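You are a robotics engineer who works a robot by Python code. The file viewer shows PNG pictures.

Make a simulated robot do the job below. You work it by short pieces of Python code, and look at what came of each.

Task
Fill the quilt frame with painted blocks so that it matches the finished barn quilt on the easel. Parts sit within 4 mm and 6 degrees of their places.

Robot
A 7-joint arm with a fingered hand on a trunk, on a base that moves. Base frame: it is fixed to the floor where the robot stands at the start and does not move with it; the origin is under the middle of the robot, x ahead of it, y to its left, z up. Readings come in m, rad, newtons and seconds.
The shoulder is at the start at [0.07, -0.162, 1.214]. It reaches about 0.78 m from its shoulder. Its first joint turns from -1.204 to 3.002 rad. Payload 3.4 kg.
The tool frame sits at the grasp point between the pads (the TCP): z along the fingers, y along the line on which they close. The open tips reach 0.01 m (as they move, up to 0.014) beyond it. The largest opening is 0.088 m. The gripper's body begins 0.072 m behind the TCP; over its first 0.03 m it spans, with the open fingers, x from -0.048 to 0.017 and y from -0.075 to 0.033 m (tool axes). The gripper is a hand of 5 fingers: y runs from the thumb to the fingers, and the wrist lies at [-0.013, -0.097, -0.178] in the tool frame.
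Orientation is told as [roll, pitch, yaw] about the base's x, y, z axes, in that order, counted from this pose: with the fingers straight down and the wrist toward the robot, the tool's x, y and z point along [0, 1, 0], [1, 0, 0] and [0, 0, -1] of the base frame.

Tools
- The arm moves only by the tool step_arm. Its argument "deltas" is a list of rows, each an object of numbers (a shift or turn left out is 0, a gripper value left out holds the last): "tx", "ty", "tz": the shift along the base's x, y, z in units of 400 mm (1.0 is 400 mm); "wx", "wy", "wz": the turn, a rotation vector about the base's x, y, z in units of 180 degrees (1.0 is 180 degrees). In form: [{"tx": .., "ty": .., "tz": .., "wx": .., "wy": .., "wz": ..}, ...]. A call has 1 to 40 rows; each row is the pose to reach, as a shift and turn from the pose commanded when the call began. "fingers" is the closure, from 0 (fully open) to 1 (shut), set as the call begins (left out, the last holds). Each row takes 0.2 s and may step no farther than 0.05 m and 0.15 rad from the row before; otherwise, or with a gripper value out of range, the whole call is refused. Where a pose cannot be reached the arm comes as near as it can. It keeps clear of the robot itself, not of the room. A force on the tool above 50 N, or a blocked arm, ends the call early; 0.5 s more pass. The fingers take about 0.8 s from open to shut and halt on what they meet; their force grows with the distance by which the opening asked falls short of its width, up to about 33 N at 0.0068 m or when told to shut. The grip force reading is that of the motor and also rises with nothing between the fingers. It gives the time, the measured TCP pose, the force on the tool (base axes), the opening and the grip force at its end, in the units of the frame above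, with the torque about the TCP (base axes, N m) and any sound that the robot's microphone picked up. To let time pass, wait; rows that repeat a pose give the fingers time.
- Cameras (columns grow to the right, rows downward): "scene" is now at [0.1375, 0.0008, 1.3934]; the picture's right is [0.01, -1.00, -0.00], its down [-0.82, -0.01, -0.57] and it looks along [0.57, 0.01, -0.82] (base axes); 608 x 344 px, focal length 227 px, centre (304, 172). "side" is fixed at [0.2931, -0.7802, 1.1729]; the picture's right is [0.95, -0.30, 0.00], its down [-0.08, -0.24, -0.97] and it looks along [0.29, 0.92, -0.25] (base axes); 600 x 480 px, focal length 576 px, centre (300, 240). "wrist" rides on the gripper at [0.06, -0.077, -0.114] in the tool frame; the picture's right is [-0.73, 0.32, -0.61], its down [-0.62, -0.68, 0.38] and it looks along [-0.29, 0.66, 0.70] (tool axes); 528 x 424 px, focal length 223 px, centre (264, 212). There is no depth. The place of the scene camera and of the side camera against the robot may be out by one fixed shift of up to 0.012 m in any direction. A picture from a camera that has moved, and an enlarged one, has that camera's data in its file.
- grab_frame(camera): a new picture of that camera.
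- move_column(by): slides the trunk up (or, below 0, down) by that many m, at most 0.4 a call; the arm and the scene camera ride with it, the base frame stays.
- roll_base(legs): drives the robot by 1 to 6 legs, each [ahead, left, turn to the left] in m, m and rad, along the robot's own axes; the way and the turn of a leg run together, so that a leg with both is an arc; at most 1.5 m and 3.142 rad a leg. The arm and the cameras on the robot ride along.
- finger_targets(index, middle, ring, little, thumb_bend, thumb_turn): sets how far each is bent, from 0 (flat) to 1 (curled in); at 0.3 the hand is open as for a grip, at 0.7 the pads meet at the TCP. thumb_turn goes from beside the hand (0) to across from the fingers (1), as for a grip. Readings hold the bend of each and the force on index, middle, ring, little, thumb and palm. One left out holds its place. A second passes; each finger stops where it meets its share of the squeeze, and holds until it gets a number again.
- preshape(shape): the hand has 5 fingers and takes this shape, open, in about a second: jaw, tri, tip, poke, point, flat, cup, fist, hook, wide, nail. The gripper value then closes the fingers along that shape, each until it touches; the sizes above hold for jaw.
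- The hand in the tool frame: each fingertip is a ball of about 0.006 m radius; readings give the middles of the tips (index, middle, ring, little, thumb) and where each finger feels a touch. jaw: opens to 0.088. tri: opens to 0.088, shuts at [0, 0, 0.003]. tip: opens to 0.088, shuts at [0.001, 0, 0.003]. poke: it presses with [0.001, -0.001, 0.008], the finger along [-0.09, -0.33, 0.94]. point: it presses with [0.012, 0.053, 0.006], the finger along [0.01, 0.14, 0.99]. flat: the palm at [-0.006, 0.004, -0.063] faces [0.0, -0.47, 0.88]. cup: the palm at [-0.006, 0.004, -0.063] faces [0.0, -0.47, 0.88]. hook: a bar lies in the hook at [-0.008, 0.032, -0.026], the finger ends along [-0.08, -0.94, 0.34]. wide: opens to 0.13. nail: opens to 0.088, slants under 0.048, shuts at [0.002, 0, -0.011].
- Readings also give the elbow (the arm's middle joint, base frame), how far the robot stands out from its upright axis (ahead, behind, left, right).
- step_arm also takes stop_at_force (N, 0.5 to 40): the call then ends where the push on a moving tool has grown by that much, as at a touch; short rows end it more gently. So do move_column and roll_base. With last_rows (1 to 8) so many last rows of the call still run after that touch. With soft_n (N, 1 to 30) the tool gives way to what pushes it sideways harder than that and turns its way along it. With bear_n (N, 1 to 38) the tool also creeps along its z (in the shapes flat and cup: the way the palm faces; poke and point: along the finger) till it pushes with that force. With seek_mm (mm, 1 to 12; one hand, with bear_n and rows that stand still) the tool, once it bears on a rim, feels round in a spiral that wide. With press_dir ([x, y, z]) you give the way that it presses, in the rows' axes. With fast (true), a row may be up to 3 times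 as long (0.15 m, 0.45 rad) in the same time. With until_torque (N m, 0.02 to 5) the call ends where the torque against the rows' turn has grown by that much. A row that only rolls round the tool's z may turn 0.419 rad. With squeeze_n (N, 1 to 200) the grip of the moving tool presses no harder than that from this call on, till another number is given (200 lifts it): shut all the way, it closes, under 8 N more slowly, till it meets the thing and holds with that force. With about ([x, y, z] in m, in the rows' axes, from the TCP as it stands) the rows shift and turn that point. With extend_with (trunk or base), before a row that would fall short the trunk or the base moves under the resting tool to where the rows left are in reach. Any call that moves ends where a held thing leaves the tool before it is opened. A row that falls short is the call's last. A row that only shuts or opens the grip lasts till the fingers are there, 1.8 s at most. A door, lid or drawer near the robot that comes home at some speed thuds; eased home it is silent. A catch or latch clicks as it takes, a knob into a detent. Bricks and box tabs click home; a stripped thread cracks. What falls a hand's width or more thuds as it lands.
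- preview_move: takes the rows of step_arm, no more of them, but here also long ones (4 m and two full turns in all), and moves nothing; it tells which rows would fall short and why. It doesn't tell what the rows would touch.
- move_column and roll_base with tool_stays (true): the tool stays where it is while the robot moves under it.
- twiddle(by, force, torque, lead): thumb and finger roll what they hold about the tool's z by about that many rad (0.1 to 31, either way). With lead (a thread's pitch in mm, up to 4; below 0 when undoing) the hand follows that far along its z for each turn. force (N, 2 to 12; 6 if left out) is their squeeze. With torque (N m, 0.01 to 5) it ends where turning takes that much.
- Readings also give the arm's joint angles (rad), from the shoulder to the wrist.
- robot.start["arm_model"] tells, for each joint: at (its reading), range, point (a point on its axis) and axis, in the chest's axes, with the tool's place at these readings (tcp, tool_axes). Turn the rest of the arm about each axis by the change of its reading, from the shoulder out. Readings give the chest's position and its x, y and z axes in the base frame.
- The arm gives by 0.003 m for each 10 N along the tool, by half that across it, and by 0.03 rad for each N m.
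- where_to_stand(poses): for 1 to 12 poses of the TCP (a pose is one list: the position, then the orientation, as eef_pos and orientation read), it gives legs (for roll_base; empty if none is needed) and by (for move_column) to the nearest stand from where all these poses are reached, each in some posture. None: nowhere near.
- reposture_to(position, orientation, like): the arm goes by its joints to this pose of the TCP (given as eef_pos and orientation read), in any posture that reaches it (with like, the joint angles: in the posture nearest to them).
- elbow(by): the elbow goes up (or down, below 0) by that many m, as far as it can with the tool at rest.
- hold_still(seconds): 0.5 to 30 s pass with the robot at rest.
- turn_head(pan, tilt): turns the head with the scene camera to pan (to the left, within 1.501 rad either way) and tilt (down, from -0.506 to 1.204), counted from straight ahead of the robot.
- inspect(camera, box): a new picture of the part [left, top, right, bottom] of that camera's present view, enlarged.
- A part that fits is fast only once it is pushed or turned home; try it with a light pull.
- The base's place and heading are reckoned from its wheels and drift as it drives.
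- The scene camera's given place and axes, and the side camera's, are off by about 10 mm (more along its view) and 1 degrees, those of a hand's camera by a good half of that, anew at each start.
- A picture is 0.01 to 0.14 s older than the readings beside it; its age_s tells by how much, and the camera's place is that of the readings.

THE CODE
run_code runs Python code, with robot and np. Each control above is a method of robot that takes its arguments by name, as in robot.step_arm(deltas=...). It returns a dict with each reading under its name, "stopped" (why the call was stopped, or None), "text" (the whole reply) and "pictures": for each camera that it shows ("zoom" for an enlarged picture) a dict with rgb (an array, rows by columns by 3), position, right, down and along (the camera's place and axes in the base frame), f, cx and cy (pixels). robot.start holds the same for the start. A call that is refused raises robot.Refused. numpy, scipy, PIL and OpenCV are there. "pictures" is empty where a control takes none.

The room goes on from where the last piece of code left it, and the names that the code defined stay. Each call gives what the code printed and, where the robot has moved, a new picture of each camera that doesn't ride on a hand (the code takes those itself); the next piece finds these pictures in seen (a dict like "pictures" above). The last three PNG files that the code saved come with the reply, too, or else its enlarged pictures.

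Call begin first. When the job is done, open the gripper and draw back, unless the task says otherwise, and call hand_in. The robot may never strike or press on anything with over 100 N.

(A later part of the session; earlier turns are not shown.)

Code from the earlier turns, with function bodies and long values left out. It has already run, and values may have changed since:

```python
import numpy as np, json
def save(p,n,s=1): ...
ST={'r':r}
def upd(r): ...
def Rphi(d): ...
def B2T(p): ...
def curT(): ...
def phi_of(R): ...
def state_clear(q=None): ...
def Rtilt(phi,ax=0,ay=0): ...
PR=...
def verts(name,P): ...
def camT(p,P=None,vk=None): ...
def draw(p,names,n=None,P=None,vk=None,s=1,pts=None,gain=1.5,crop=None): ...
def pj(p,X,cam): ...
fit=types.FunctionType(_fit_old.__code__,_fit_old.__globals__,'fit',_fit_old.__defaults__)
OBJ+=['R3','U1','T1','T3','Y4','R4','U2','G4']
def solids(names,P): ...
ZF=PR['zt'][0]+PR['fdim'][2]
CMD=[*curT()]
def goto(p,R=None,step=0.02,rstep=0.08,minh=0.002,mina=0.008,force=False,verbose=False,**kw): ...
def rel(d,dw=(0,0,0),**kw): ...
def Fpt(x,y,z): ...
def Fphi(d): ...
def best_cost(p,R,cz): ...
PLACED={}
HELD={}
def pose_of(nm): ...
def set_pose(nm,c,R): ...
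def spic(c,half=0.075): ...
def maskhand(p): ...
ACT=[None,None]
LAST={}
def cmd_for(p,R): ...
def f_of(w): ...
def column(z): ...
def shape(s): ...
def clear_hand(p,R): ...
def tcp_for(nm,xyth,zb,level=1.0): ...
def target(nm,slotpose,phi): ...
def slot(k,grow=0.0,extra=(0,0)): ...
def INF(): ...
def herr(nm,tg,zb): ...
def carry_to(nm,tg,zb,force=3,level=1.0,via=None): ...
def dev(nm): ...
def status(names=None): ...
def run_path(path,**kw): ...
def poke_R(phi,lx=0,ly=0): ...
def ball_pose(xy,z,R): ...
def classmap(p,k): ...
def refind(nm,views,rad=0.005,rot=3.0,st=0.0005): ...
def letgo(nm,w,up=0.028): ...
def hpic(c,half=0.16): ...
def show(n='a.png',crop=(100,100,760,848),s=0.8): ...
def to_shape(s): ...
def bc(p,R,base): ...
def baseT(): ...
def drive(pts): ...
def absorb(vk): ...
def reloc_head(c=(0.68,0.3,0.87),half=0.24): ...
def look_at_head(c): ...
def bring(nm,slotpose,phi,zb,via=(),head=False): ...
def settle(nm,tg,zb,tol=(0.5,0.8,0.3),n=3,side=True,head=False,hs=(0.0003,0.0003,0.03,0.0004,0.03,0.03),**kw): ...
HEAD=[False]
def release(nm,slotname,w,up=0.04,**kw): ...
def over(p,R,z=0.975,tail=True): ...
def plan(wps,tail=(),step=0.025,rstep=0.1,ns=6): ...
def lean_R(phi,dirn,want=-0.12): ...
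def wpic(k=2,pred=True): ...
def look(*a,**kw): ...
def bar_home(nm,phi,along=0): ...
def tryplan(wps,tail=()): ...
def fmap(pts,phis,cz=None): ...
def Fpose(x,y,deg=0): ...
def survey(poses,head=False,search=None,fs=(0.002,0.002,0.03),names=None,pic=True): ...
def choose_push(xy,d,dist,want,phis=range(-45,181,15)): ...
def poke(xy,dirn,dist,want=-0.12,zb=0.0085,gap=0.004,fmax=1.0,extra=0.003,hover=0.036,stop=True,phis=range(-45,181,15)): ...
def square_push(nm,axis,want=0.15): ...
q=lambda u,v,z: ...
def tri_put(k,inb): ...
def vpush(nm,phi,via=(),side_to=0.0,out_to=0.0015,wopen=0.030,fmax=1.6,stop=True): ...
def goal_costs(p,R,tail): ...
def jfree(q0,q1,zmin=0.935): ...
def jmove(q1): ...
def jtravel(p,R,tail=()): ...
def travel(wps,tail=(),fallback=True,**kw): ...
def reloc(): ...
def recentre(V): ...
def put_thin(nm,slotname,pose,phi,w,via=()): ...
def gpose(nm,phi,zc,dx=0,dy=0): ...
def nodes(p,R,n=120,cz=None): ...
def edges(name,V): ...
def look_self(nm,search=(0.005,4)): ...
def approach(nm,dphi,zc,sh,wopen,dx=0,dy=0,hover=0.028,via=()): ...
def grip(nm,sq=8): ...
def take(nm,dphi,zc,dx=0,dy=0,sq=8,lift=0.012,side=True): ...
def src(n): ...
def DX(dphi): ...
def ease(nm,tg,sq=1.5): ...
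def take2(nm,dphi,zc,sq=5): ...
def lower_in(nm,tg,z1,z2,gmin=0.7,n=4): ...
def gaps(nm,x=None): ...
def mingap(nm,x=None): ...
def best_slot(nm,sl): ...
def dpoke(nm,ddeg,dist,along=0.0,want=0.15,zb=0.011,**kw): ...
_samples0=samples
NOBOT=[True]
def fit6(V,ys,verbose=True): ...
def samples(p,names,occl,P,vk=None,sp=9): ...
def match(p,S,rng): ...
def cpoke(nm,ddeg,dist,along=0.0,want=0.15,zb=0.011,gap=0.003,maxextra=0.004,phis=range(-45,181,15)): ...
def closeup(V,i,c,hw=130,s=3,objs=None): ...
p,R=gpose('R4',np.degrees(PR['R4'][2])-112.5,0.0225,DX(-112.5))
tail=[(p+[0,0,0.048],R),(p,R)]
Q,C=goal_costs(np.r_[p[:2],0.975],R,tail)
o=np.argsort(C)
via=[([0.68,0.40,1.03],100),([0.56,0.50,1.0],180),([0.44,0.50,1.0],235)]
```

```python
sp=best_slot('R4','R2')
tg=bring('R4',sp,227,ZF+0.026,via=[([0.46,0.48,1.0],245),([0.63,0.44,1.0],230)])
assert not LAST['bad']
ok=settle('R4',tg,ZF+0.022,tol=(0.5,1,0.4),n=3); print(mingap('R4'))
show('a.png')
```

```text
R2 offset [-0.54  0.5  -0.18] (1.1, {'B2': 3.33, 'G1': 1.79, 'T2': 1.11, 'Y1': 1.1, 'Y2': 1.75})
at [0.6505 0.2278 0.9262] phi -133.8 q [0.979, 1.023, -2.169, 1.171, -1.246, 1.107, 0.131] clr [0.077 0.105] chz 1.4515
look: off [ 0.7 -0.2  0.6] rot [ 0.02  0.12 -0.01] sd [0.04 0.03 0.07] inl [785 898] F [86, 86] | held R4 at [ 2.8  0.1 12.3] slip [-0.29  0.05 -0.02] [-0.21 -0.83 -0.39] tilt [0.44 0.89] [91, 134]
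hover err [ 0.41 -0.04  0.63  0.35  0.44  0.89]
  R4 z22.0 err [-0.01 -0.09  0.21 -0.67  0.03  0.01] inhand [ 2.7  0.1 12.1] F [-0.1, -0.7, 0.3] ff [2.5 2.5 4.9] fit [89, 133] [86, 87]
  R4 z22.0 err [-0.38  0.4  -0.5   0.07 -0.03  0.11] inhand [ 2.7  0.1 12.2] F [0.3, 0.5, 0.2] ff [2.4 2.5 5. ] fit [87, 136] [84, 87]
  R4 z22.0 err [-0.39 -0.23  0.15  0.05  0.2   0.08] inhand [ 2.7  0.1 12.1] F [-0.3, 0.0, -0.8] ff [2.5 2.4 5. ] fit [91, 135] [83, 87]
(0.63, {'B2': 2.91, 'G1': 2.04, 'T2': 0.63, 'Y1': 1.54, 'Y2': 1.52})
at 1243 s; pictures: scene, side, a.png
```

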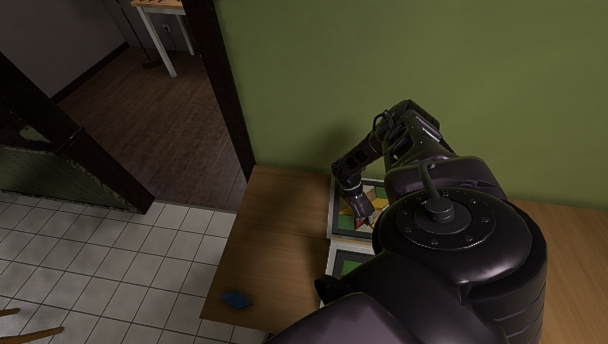

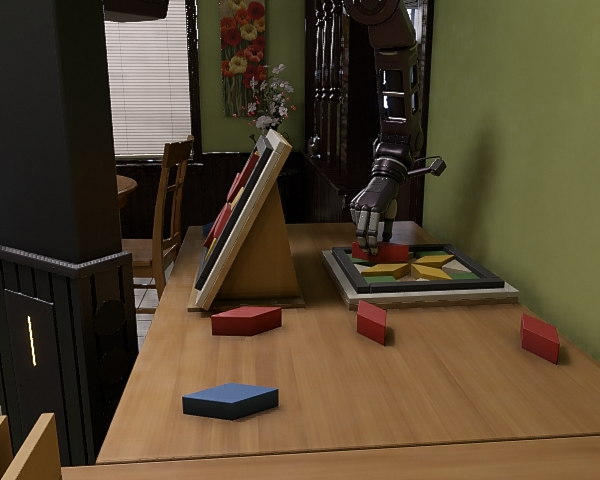

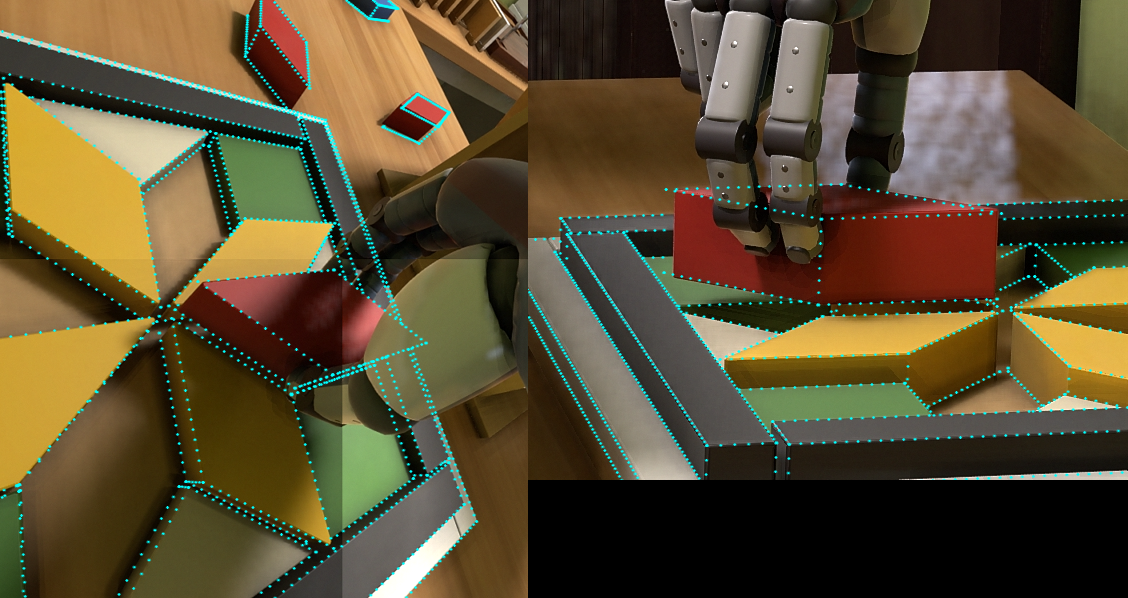

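```python
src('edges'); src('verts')
VV=LAST['V']; c=pose_of('R4')[0]
a=closeup(VV,0,c+[0.015,0,0],140,3,['R4']); b=draw(VV[1][0],['R4'],vk='vsd',crop=(110,150,510,330),s=3)
save(a,'a.png'); save(b,'b.png')
for S in LAST['r2']['D']:
    for s in S:
        for ab in sorted(set(zip(s['A'],s['B']))):
            m=(s['A']==ab[0])&(s['B']==ab[1]); print(ab,m.sum(),np.round(s['r'][m],1).tolist(),np.round(s['nr'][m][0],1))
    print()
```

```text
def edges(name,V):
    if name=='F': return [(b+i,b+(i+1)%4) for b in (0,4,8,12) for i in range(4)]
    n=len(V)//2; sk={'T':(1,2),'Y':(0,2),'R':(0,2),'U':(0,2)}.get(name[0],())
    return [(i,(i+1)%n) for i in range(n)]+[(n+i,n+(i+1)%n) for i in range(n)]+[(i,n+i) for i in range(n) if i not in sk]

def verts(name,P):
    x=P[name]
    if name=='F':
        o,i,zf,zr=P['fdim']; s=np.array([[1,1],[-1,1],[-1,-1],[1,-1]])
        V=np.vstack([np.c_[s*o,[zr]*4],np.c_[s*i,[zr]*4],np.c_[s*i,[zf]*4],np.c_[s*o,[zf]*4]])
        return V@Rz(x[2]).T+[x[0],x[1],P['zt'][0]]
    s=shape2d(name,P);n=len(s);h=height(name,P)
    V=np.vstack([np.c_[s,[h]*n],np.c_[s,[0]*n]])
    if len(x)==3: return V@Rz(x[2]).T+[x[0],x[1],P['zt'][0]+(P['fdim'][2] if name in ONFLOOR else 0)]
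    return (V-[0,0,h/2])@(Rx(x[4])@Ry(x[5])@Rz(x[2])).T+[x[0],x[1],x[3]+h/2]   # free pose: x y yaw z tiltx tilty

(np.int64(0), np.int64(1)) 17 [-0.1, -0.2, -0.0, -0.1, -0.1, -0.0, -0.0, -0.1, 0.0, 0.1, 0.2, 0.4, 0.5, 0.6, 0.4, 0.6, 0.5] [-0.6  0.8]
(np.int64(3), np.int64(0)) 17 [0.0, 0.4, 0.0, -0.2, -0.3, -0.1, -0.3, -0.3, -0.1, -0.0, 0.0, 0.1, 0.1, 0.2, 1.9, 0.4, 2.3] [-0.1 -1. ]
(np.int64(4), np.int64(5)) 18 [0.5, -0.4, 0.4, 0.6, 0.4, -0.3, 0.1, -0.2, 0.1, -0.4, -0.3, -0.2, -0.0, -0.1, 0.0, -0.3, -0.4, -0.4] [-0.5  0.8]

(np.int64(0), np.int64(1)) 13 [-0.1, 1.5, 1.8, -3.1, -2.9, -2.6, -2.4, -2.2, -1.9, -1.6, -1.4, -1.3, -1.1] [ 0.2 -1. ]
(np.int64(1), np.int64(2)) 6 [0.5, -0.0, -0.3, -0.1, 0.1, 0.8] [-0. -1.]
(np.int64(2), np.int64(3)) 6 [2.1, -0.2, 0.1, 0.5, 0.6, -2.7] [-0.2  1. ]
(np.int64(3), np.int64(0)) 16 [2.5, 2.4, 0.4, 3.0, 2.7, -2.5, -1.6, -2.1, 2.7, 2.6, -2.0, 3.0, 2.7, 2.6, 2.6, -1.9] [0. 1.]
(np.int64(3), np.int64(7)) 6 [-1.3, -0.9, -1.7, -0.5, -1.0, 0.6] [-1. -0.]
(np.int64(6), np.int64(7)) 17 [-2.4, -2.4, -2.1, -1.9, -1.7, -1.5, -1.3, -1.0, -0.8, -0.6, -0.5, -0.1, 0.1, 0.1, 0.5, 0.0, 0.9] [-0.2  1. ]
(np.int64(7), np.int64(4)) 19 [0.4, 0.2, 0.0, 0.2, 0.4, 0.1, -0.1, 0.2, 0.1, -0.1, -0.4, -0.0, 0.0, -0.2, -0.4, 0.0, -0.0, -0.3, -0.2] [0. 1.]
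at 1243 s; pictures: a.png, b.png
```

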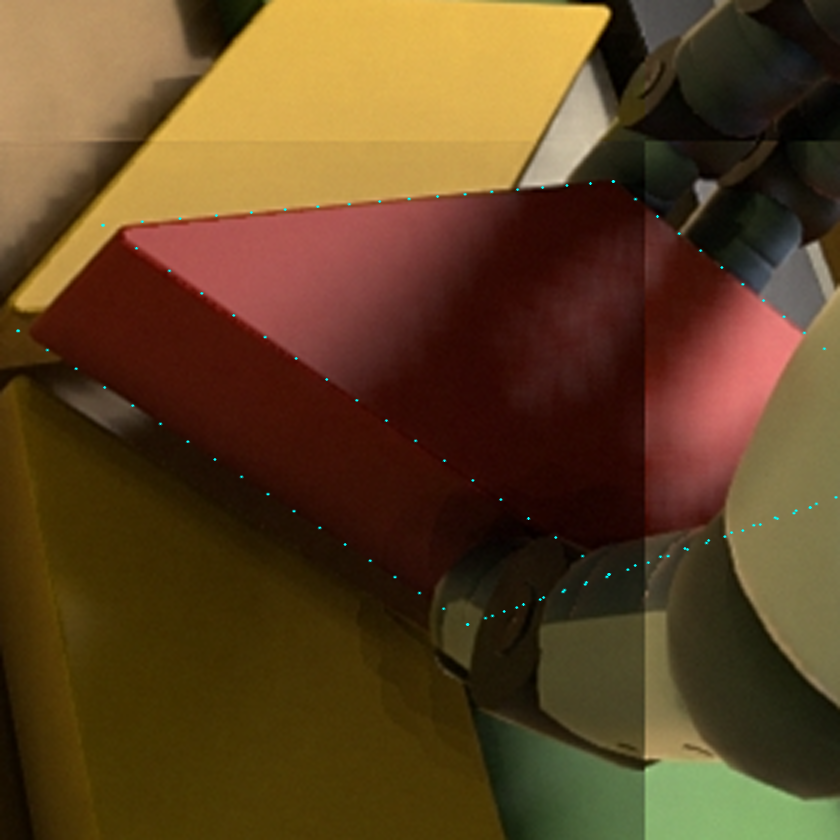

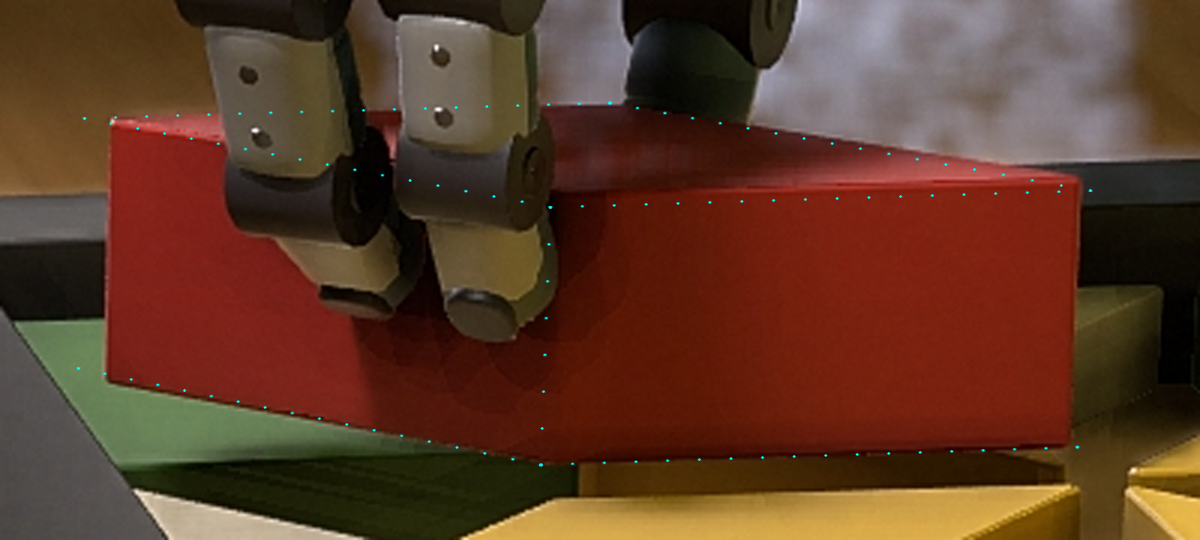

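```python
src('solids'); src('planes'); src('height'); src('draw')
_verts0=verts; _edges0=edges; _solids0=solids; PR['cut']=np.array([0.0016]); EXT=[True]
def verts(name,P):
    V=_verts0(name,P)
    if name[0] not in 'YR' or not EXT[0]: return V
    u=(V[0]-V[2]); u*=P['cut'][0]/np.linalg.norm(u)
    return np.vstack([V,V[0]-u,V[2]+u,V[4]-u,V[6]+u])
def edges(name,V):
    if name[0] not in 'YR' or len(V)==8: return _edges0(name,V)
    return _edges0(name,V[:8])+([(8,10),(9,11)] if name in HELD or name not in PLACED else [])
def solids(*a,**k):
    EXT[0]=False
    try: return _solids0(*a,**k)
    finally: EXT[0]=True
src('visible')
```

```text
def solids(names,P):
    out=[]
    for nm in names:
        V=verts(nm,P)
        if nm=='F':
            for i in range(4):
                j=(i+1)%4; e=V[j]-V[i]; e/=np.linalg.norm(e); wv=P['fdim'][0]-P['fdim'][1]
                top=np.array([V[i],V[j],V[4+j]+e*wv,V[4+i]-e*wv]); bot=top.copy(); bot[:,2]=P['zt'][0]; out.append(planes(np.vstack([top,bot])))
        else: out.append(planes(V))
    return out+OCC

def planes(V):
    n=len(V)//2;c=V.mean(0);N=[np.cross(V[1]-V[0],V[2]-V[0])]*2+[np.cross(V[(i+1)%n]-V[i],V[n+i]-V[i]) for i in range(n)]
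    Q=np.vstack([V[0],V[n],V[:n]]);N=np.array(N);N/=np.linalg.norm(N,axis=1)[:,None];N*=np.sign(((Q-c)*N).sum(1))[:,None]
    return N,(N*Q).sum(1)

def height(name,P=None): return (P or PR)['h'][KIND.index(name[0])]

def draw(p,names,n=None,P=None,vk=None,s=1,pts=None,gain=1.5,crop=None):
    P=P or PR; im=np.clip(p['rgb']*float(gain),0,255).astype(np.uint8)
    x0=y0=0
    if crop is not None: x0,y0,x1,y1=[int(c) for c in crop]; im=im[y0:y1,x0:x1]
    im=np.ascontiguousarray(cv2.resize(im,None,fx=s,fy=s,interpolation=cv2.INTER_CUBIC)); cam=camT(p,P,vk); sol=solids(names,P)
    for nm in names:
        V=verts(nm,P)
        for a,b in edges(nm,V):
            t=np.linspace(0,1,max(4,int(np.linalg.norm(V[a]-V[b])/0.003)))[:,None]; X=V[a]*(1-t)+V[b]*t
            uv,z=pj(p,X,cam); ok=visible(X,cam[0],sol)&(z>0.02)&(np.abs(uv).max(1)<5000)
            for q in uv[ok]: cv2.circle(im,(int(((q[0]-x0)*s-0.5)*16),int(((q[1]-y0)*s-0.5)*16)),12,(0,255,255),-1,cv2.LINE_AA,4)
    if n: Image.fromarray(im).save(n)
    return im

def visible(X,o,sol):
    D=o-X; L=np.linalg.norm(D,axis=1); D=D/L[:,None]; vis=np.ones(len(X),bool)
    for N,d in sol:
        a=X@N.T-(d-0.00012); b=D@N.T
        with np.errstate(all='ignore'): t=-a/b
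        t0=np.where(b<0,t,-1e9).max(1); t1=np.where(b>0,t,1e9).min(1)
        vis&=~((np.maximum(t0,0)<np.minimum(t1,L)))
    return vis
at 1243 s; pictures: none, as the robot has not moved
```

```python
def verts(name,P):
    V=_verts0(name,P)
    if name[0] not in 'YR': return V
    u=(V[0]-V[2]); u*=P['dim'][5]/np.linalg.norm(u); V=np.vstack([V,V[0]-u,V[2]+u,V[4]-u,V[6]+u])
    return V if EXT[0] else V[[8,1,9,3,10,5,11,7]]
PR['dim']=np.r_[PR['dim'][:5],0.0016]
def samples(p,names,occl,P,vk=None,sp=9):
    S=_samples0(p,names,occl,P,vk,sp); out=[]; cam=camT(p,P,vk)
    for s in S:
        nm=s['nm']
        if nm[0] in 'YRGT':
            Vv=verts(nm,P); z=Vv[:,2]; top=z>z.mean(); keep=np.ones(len(s['A']),bool)
            if nm in PLACED: keep=top[s['A']]|top[s['B']]
            if nm[0] in 'YR':   # the rounded tips count only where they are seen from the side
                ax=(Vv[0]-Vv[2])[:2]; ax/=np.linalg.norm(ax); v=(Vv[s['A']]-cam[0])[:,:2]; cs=np.abs(v@ax)/np.linalg.norm(v,axis=1); keep&=(s['A']<8)|(cs<0.6)
            if keep.sum()==0: continue
            n=len(keep); s={k:(v[keep] if isinstance(v,np.ndarray) and len(v)==n else v) for k,v in s.items()}
            if NOBOT[0] and nm in PLACED:
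                s['ctr']=pj(p,Vv[top].mean(0)[None],cam)[0][0]; s['top']=top[s['A']]&top[s['B']]
                s['room']=np.minimum(s['T'][:,0],1-s['T'][:,0])*np.linalg.norm(pj(p,Vv[s['A']],cam)[0]-pj(p,Vv[s['B']],cam)[0],axis=1)
        out.append(s)
    return out
SR=[(spic(pose_of(k)[0],0.07),None) for k in ('R1','R2','R3')]
keep={k:PR[k].copy() for k in PR}
for k,v in zip(('R1','R2','R3'),SR):
    PR['h']=keep['h'].copy(); PR['dim']=keep['dim'].copy()
    res=fit([v],[k],{k:None,'h':[3],'dim':[5]},occl=OBJ,rngs=(8,6,4,3,2),prior={k:(PR[k].copy(),(0.003,0.003,0.05))},verbose=False); print(k,np.round((PR[k]-keep[k])*[1000,1000,57.3],2),PR['h'][3]*1000,PR['dim'][5]*1000,res['st'])
PR['h']=keep['h'].copy(); PR['dim']=keep['dim'].copy()
res=fit(VV,['R4'],{'R4':None,'h':[3],'dim':[5]},occl=OBJ,rngs=(8,6,4,3,2),prior={'R4':(PR['R4'].copy(),(0.003,0.003,0.05,0.003,0.1,0.1))},verbose=False); print(np.round(herr('R4',tg,ZF),2),PR['h'][3]*1000,PR['dim'][5]*1000,res['st'],res['sd'])
save(draw(VV[1][0],['R4'],vk='vsd',crop=(110,150,510,330),s=3),'b.png'); save(np.hstack([draw(v[0],[k],s=1) for k,v in zip(('R1','R2','R3'),SR)]),'a.png')
```

```text
R1 [-0.43 -0.77  0.11] 27.031679493474165 1.6 {'R1': [112, 112]}
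R2 [-0.01 -0.45 -0.12] 27.078928818747784 1.6 {'R2': [106, 110]}
R3 [ 0.84 -1.48 -1.67] 27.18001670298283 1.8796231138909296 {'R3': [170, 176]}
[ 0.17 -0.39 21.84 -0.09 -1.32  0.02] 27.106356263400347 1.6584433453781269 {'R4': [143, 157]} {'R4': array([0.0001, 0.0002, 0.0051, 0.0001, 0.0052, 0.003 ]), 'h': array([0.0001]), 'dim': array([0.0002])}
at 1243 s; pictures: b.png, a.png
```

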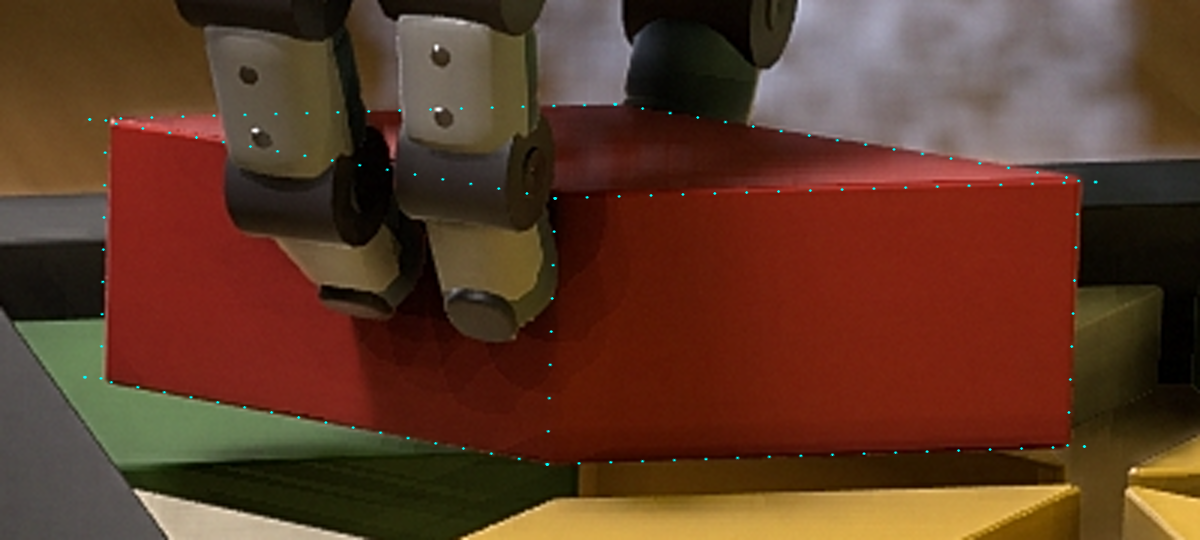

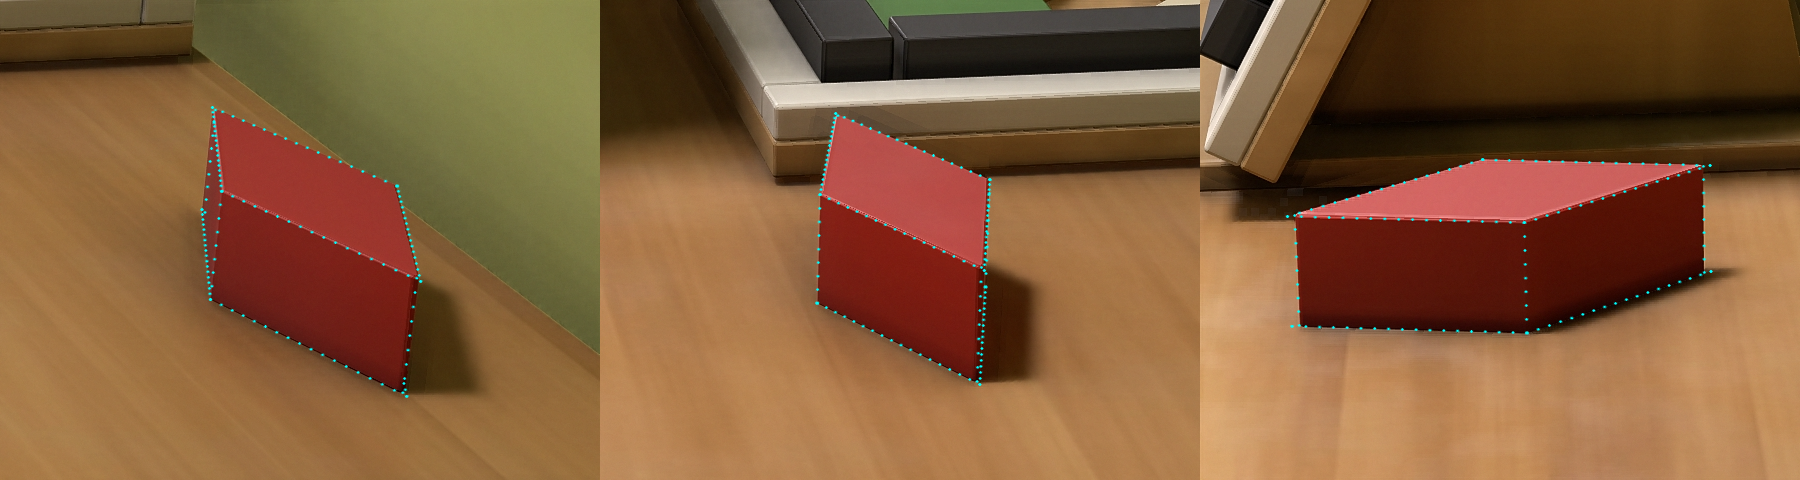

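```python
PR['h'][3]=0.0270; PR['dim'][5]=0.0018
c2,R2=pose_of('R4'); a,Ra=ACT; HELD['R4']=(Ra.T@(c2-a),Ra.T@R2)
look(side=True,hr=(6,4,3,2)); print(np.round(herr('R4',tg,ZF),2))
ok=settle('R4',tg,ZF+0.022,tol=(0.45,1,0.4),n=4); print(mingap('R4'))
show('a.png')
```

```text
look: off [-0.  -0.1  0.4] rot [ 0.01  0.1  -0.  ] sd [0.04 0.03 0.06] inl [739 919] F [83, 87] | held R4 at [ 3.3 -0.1 12.1] slip [ 0.08 -0.   -0.04] [0.07 0.01 0.01] tilt [-1.28 -0.05] [141, 157]
[ 0.23 -0.42 21.89 -0.11 -1.28 -0.05]
  R4 z22.0 err [ 0.85 -0.99  0.12 -0.32  0.39 -0.87] inhand [ 3.3 -0.1 11.9] F [0.4, 0.5, -0.3] ff [2.3 2.8 5. ] fit [146, 159] [82, 85]
  R4 z22.0 err [0.02 1.06 0.53 0.26 0.14 0.29] inhand [ 3.4 -0.1 11.9] F [-0.1, 0.0, -0.7] ff [2.3 2.7 5. ] fit [143, 161] [74, 85]
  R4 z22.0 err [-0.48 -0.25 -0.59  0.28 -0.29  0.28] inhand [ 3.3 -0.1 11.9] F [-0.6, -1.1, 0.8] ff [2.4 2.7 5. ] fit [142, 160] [82, 85]
  R4 z22.0 err [ 0.43 -0.29 -0.   -0.27 -0.09 -0.22] inhand [ 3.4 -0.1 11.9] F [-0.6, 0.0, -0.1] ff [2.3 2.8 5. ] fit [143, 158] [83, 86]
(0.98, {'B2': 3.84, 'G1': 1.88, 'T2': 1.17, 'Y1': 0.98, 'Y3': 5.72, 'Y2': 1.48})
at 1248 s; pictures: scene, side, a.png
```

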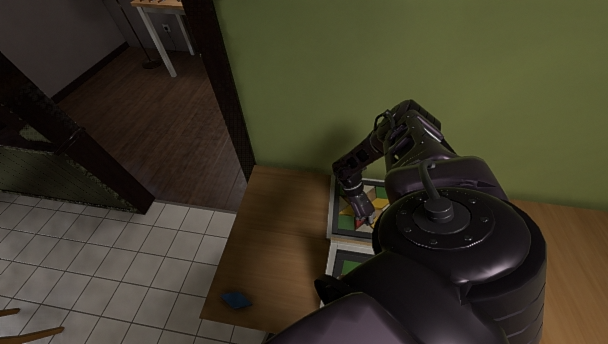

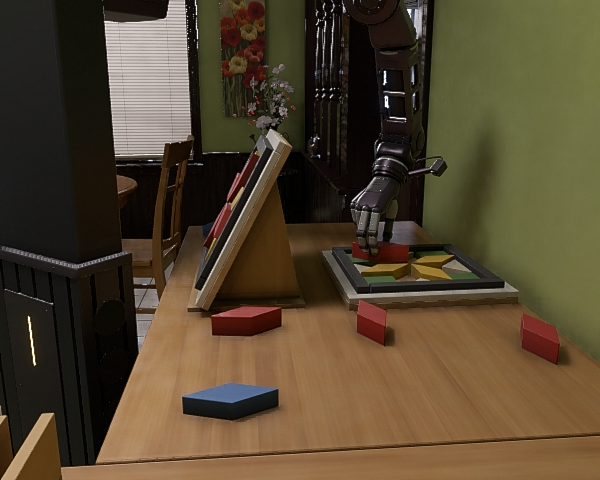

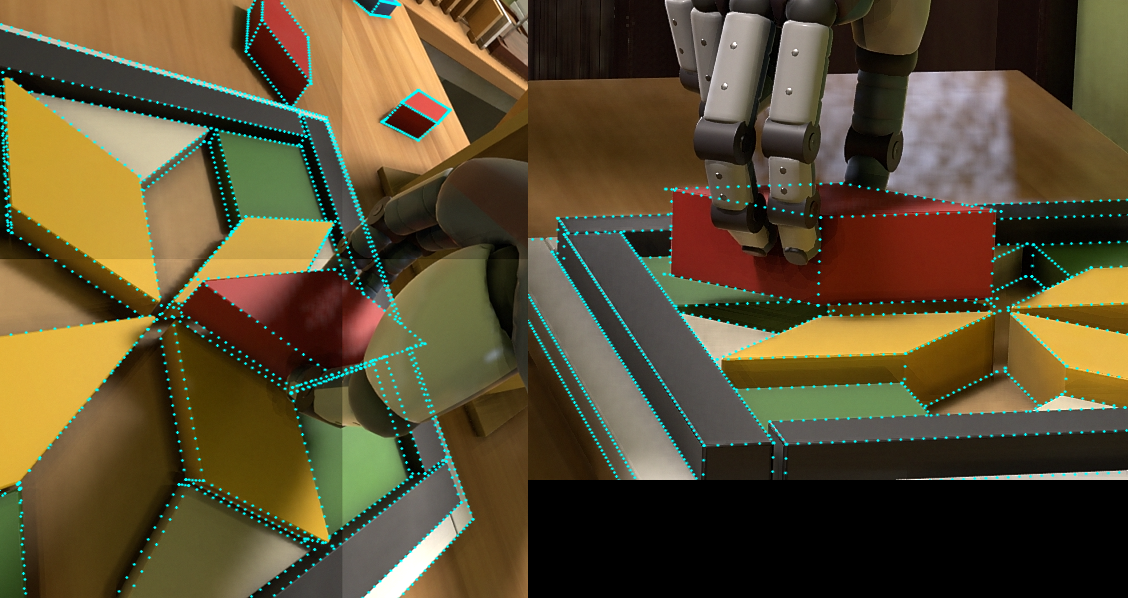

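```python
def sink(nm,tg,z,gain=0.5):
    e=herr(nm,tg,ZF); d=np.r_[-gain*e[:2]/1000,z-e[2]/1000]
    r=rel(d,step=0.003,stop_at_force=2.5); look(side=True,head=HEAD[0],show=False,hs=(0.0003,0.0003,0.01,0.0006,0.02,0.02)); e=herr(nm,tg,ZF)
    print(f'  sink {nm}',np.round(e,2),'inhand',np.round(HELD[nm][0]*1000,1),'F',r['force'],'ff',np.array(r['finger forces'])[[0,1,4]],LAST['r2']['st'].get(nm),mingap(nm))
    return not r['stopped'] and not LAST['bad'] and abs(e[2]-z*1000)<1.5 and max(abs(e[4:]))<2
ok=sink('R4',tg,0.014)
if ok and mingap('R4')[0]>0.4: ok=sink('R4',tg,0.007)
print(ok); show('a.png')
```

```text
sink R4 [-0.09 -0.09 13.8  -0.45 -0.34 -0.63] inhand [ 3.6 -0.3 11.9] F [-1.2, 0.3, 0.3] ff [2.1 2.8 4.8] [115, 131] (0.93, {'B2': 3.38, 'G1': 1.52, 'T2': 0.93, 'Y1': 1.16, 'Y2': 1.72})
  sink R4 [-0.18  0.25  7.43 -0.61  0.06 -0.26] inhand [ 3.7 -0.5 11.7] F [-0.5, 0.9, -0.6] ff [2.1 2.8 5. ] [89, 96] (0.95, {'B2': 3.35, 'G1': 1.05, 'T2': 1.09, 'Y1': 0.95, 'Y2': 2.08})
True
at 1250 s; pictures: scene, side, a.png
```

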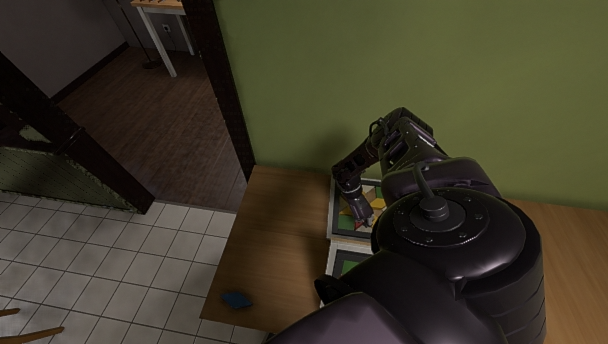

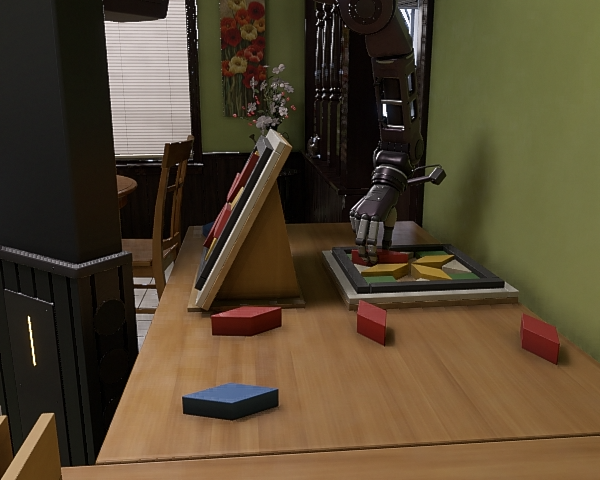

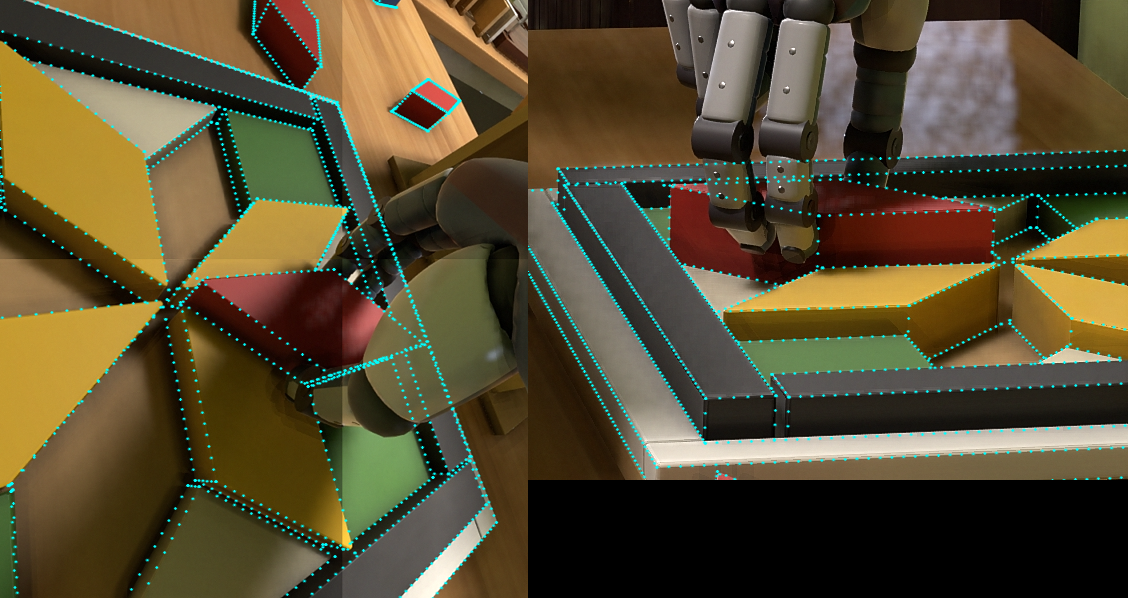

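```python
release('R4','R2',0.044,search=None); print(mingap('R4')); o=fit6(LAST['V'],['R4']); show('a.png')
```

```text
open 0.0424 [0.1, 0.0, 0.1, 0.0, 0.1, 0.0] [0.2, 0.1, -0.7]
look: off [-0.  -0.2  0.5] rot [-0.17  0.06  0.05] sd [0.04 0.03 0.07] inl [1580 1750] F [219, 253] | R4 d [-1.63  0.85  0.72] [110, 125]
R4->R2: out +2.31 side -1.65 yaw -0.07  |2.8|
(0.58, {'B2': 1.52, 'G1': 0.71, 'T2': 0.58, 'Y1': 1.55, 'Y2': 2.88})
R4 R2 dev [ 2.44 -1.56  0.04] dz 0.11 tilt [-0.48  0.21] [103, 125]
at 1254 s; pictures: scene, side, a.png
```

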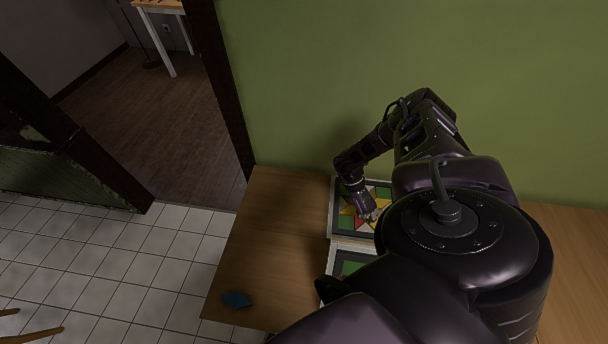

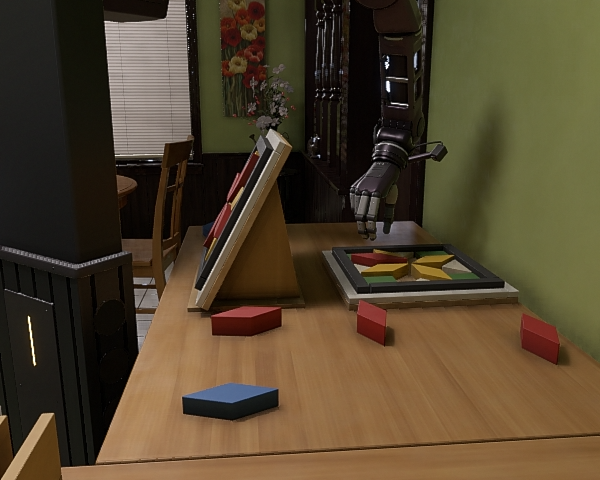

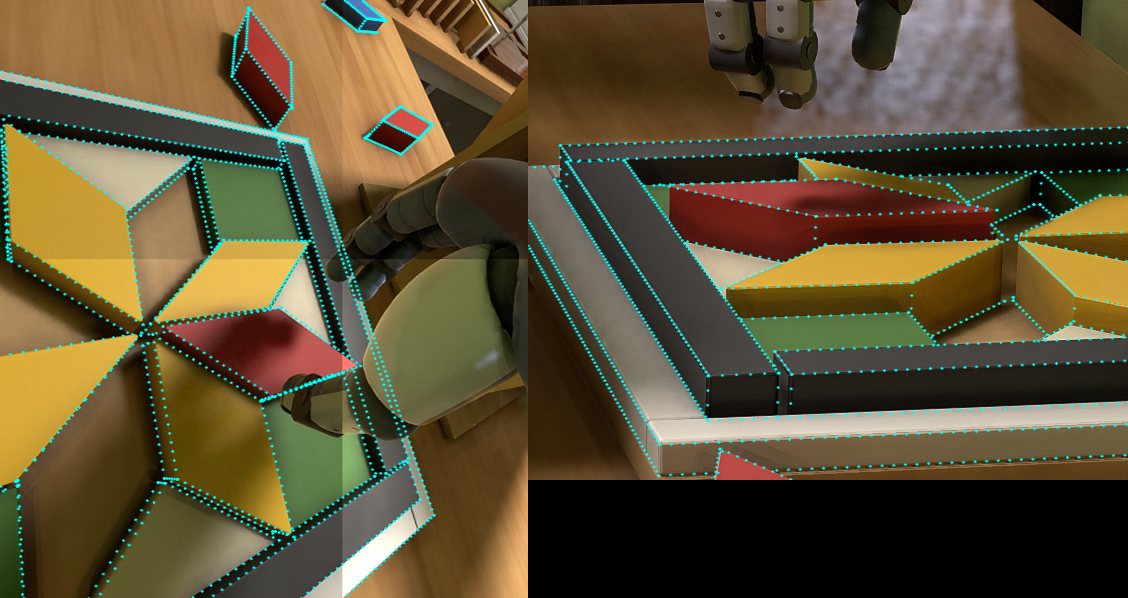

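```python
goto(np.r_[CMD[0][:2],0.985])
print([best_cost(np.array(p),R,None) for p,R in (([0.62,0.50,1.18],Rtilt(55,15,10)),([0.62,0.50,1.18],Rtilt(100,15,10)),([0.60,0.52,1.2],Rtilt(55,15,10)))])
travel([([0.67,0.35,1.03],170),([0.66,0.45,1.10],100),([0.60,0.52,1.19],Rtilt(55,15,10))]); print(curT()[0],B2T(np.array(ST['r']['elbow'])),state_clear(),ST['r']['joint angles'],ST['r']['chest position'])
```

```text
[0.0, 0.0, 0.0]
joint route [[1.81, 1.17, -2.13, 2.13, -1.94, 0.9, -2.03]]
[0.5993 0.52   1.1929] [0.6462 0.2116 1.4661] (np.float64(0.19883249510950288), np.float64(0.15602113556582325)) [1.751, 1.183, -2.059, 2.128, -1.95, 0.922, -2.044] [0.2348, 0.2714, 1.4563]
at 1260 s; pictures: scene, side
```

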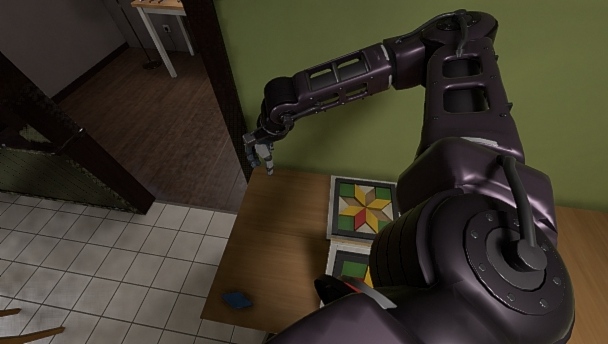

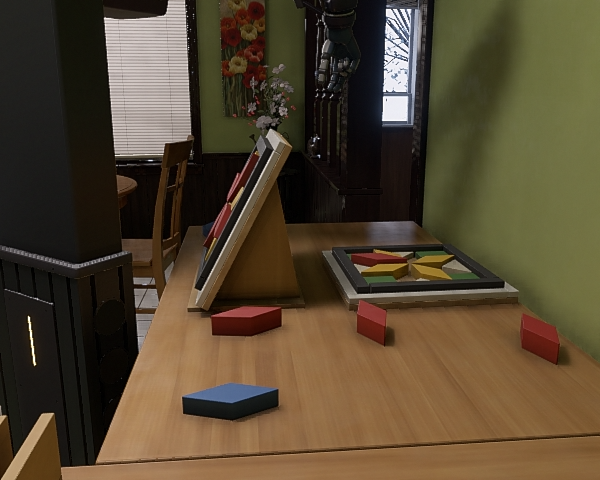

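```python
b=baseT(); drive([(b[0],b[1],0.30),(0.25,0.229,0.30)])
upd(robot.turn_head(pan=-0.3,tilt=0.95)); HEAD[0]=True
column(1.38); print(curT()[0],state_clear())
travel([([0.72,0.14,1.05],Rtilt(20,15,10))]); im=reloc(); save(im,'b.png')
V=survey([([0.72,0.16,1.02],Rtilt(20,15,10)),([0.70,0.25,1.02],Rtilt(85,18,0))],head=True); recentre(V); print(baseT())
```

```text
base [0.1719 0.3134 0.3094] None False
base [0.2511 0.2316 0.3124] None False
[0.72   0.1596 1.1164] (np.float64(0.08873628044017869), np.float64(0.12621814667389025))
1 legs; at [0.7215 0.1405 1.0504] phi 20.4 err [-1.5 -0.5 -0.4] q [1.484, 1.211, -1.953, 2.049, -2.087, 0.829, -2.066] clr [0.089 0.126] chz 1.371
fit: n 1012 good 1008 inl 955 rms 0.38
[0.533 0.002 0.006] [ -1.4486  -5.5657   0.3142   0.451   -1.095  -10.7219]
joint route [[1.49, 0.75, -2.0, 1.83, 1.38, -0.79, -0.04]]
fit: n 4088 good 4078 inl 3721 rms 0.39
frame moved [ 0.04 -0.05 -0.07] views [[1.9, 0.7, -0.2], [1.0, 2.2, -0.4], [1.0, 0.6, 1.4]]
B2->B2: out +1.02 side -0.41 yaw -0.02  |1.1|
B1->B3: out +1.00 side +0.75 yaw -0.02  |1.2|
B3->B0: out +0.35 side -1.07 yaw +0.05  |1.1|
B4->B1: out +0.66 side -0.33 yaw +0.01  |0.7|
G4->G1: out +1.47 side +1.68 yaw -0.04  |2.2|
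T4->T1: out +1.54 side -0.76 yaw -0.06  |1.7|
G3->G0: out +1.39 side +1.51 yaw +0.08  |2.0|
G2->G3: out +1.71 side +1.10 yaw +0.07  |2.0|
G1->G2: out +1.56 side +1.59 yaw +0.06  |2.2|
T3->T0: out +1.32 side +0.36 yaw -0.05  |1.4|
T1->T2: out +1.36 side -1.23 yaw -0.32  |1.8|
T2->T3: out +1.50 side -0.16 yaw -0.09  |1.5|
Y1->Y1: out +1.59 side +1.12 yaw +0.33  |1.9|
Y2->Y3: out +0.88 side +1.12 yaw -0.08  |1.4|
Y3->Y2: out +0.50 side +0.46 yaw -1.29  |0.7|
Y4->Y0: out +1.68 side +0.88 yaw -0.11  |1.9|
R4->R2: out +1.56 side -1.66 yaw -0.46  |2.3|
{'F': [654, 738], 'B2': [329, 348], 'B1': [331, 340], 'B3': [176, 178], 'B4': [402, 405], 'G4': [101, 114], 'T4': [126, 128], 'G3': [108, 122], 'G2': [83, 85], 'G1': [157, 181], 'T3': [67, 87], 'T1': [87, 125], 'T2': [115, 120], 'Y1': [132, 145], 'Y2': [148, 197], 'Y3': [183, 234], 'Y4': [160, 170], 'R4': [224, 231]}
[0.2513 0.2318 0.3022]
at 1278 s; pictures: scene, side, b.png, a.png
```

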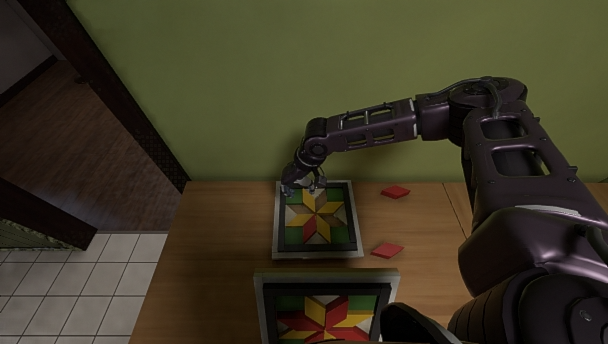

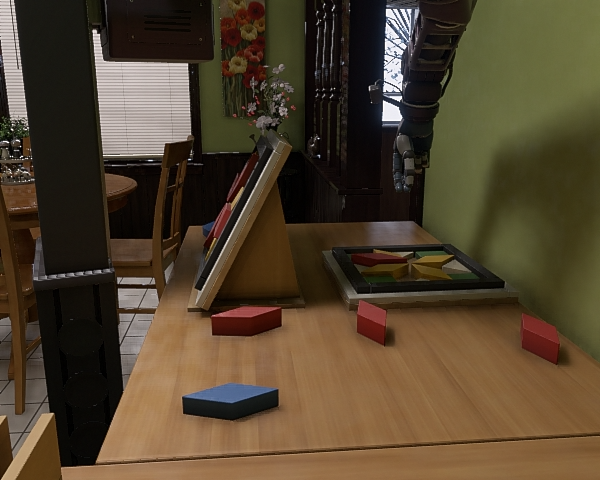

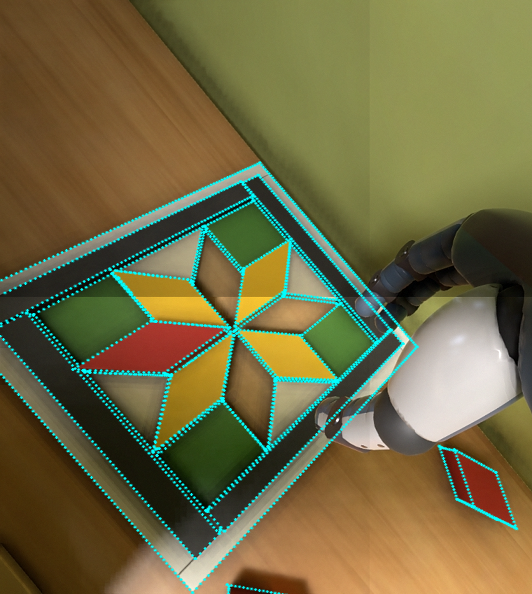

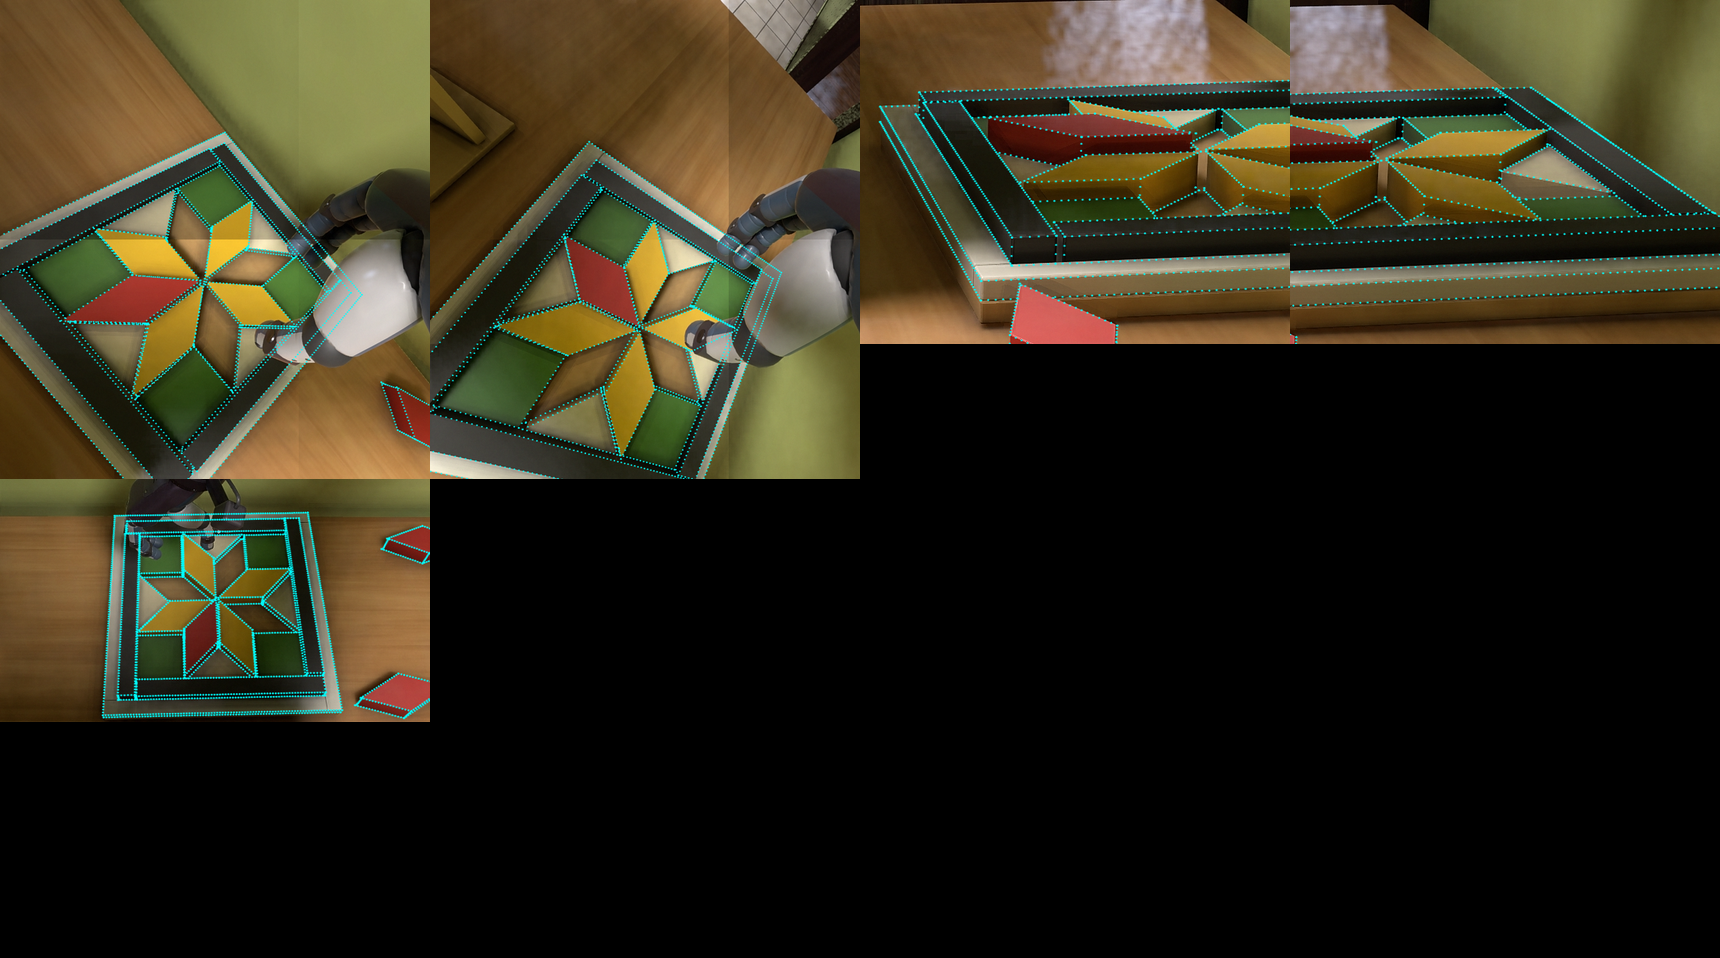

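```python
for s_ in ('R0','R1','R3'): best_slot('R2',s_)
approach('R2',-67.5,0.023,'tri',0.052,dx=DX(-67.5),via=[([0.68,0.10,1.0],40)]); show('b.png')
take2('R2',-67.5,0.023,sq=6); show('a.png')
```

```text
R0 offset [ 1.18 -0.21 -0.08] (1.32, {'B0': 2.01, 'G3': 2.32, 'T0': 1.38, 'Y3': 1.32, 'Y2': 5.65, 'Y0': 1.89})
R1 offset [ 0.3   0.32 -0.11] (1.38, {'B1': 3.17, 'T1': 1.41, 'G0': 1.88, 'Y1': 1.87, 'Y3': 5.4, 'Y2': 5.71, 'Y0': 1.38, 'R2': 4.43})
R3 offset [-0.24 -1.03 -0.98] (1.15, {'B3': 3.04, 'G2': 1.44, 'T3': 1.16, 'Y3': 1.45, 'Y2': 1.15})
self R2 d [ 0.37 -0.74  0.19] [61, 66] 
open 0.0494 q [-0.548, 1.395, -0.602, 2.032, -0.482, -0.443, 1.656] clr [0.025 0.075]
self R2 d [-0.27  0.18 -0.2 ] [58, 62] 
grip: opening 0.0355 force 6.7 [2.4, 2.5, 0.0, 0.0, 4.9, 0.1] F [-0.15, -0.01, -0.05]
self R2 d [0.5  0.45 0.24] [49, 53] 
in hand [-3.8  0.7 12.5] yaw 67.59
self R2 held at [-3.8  0.6 12.5] tilt [0.44 0.01] [48, 52] 
lifted: opening 0.035 [2.6, 2.5, 0.1, 0.0, 5.1, 0.0] ['touch: [[0.0079, 0.0193, 0.003], [-0.0072, 0.0191, 0.0035], -, -, [-0.0007, -0.0189, 0.0025]]']
at 1294 s; pictures: scene, side, b.png, a.png
```

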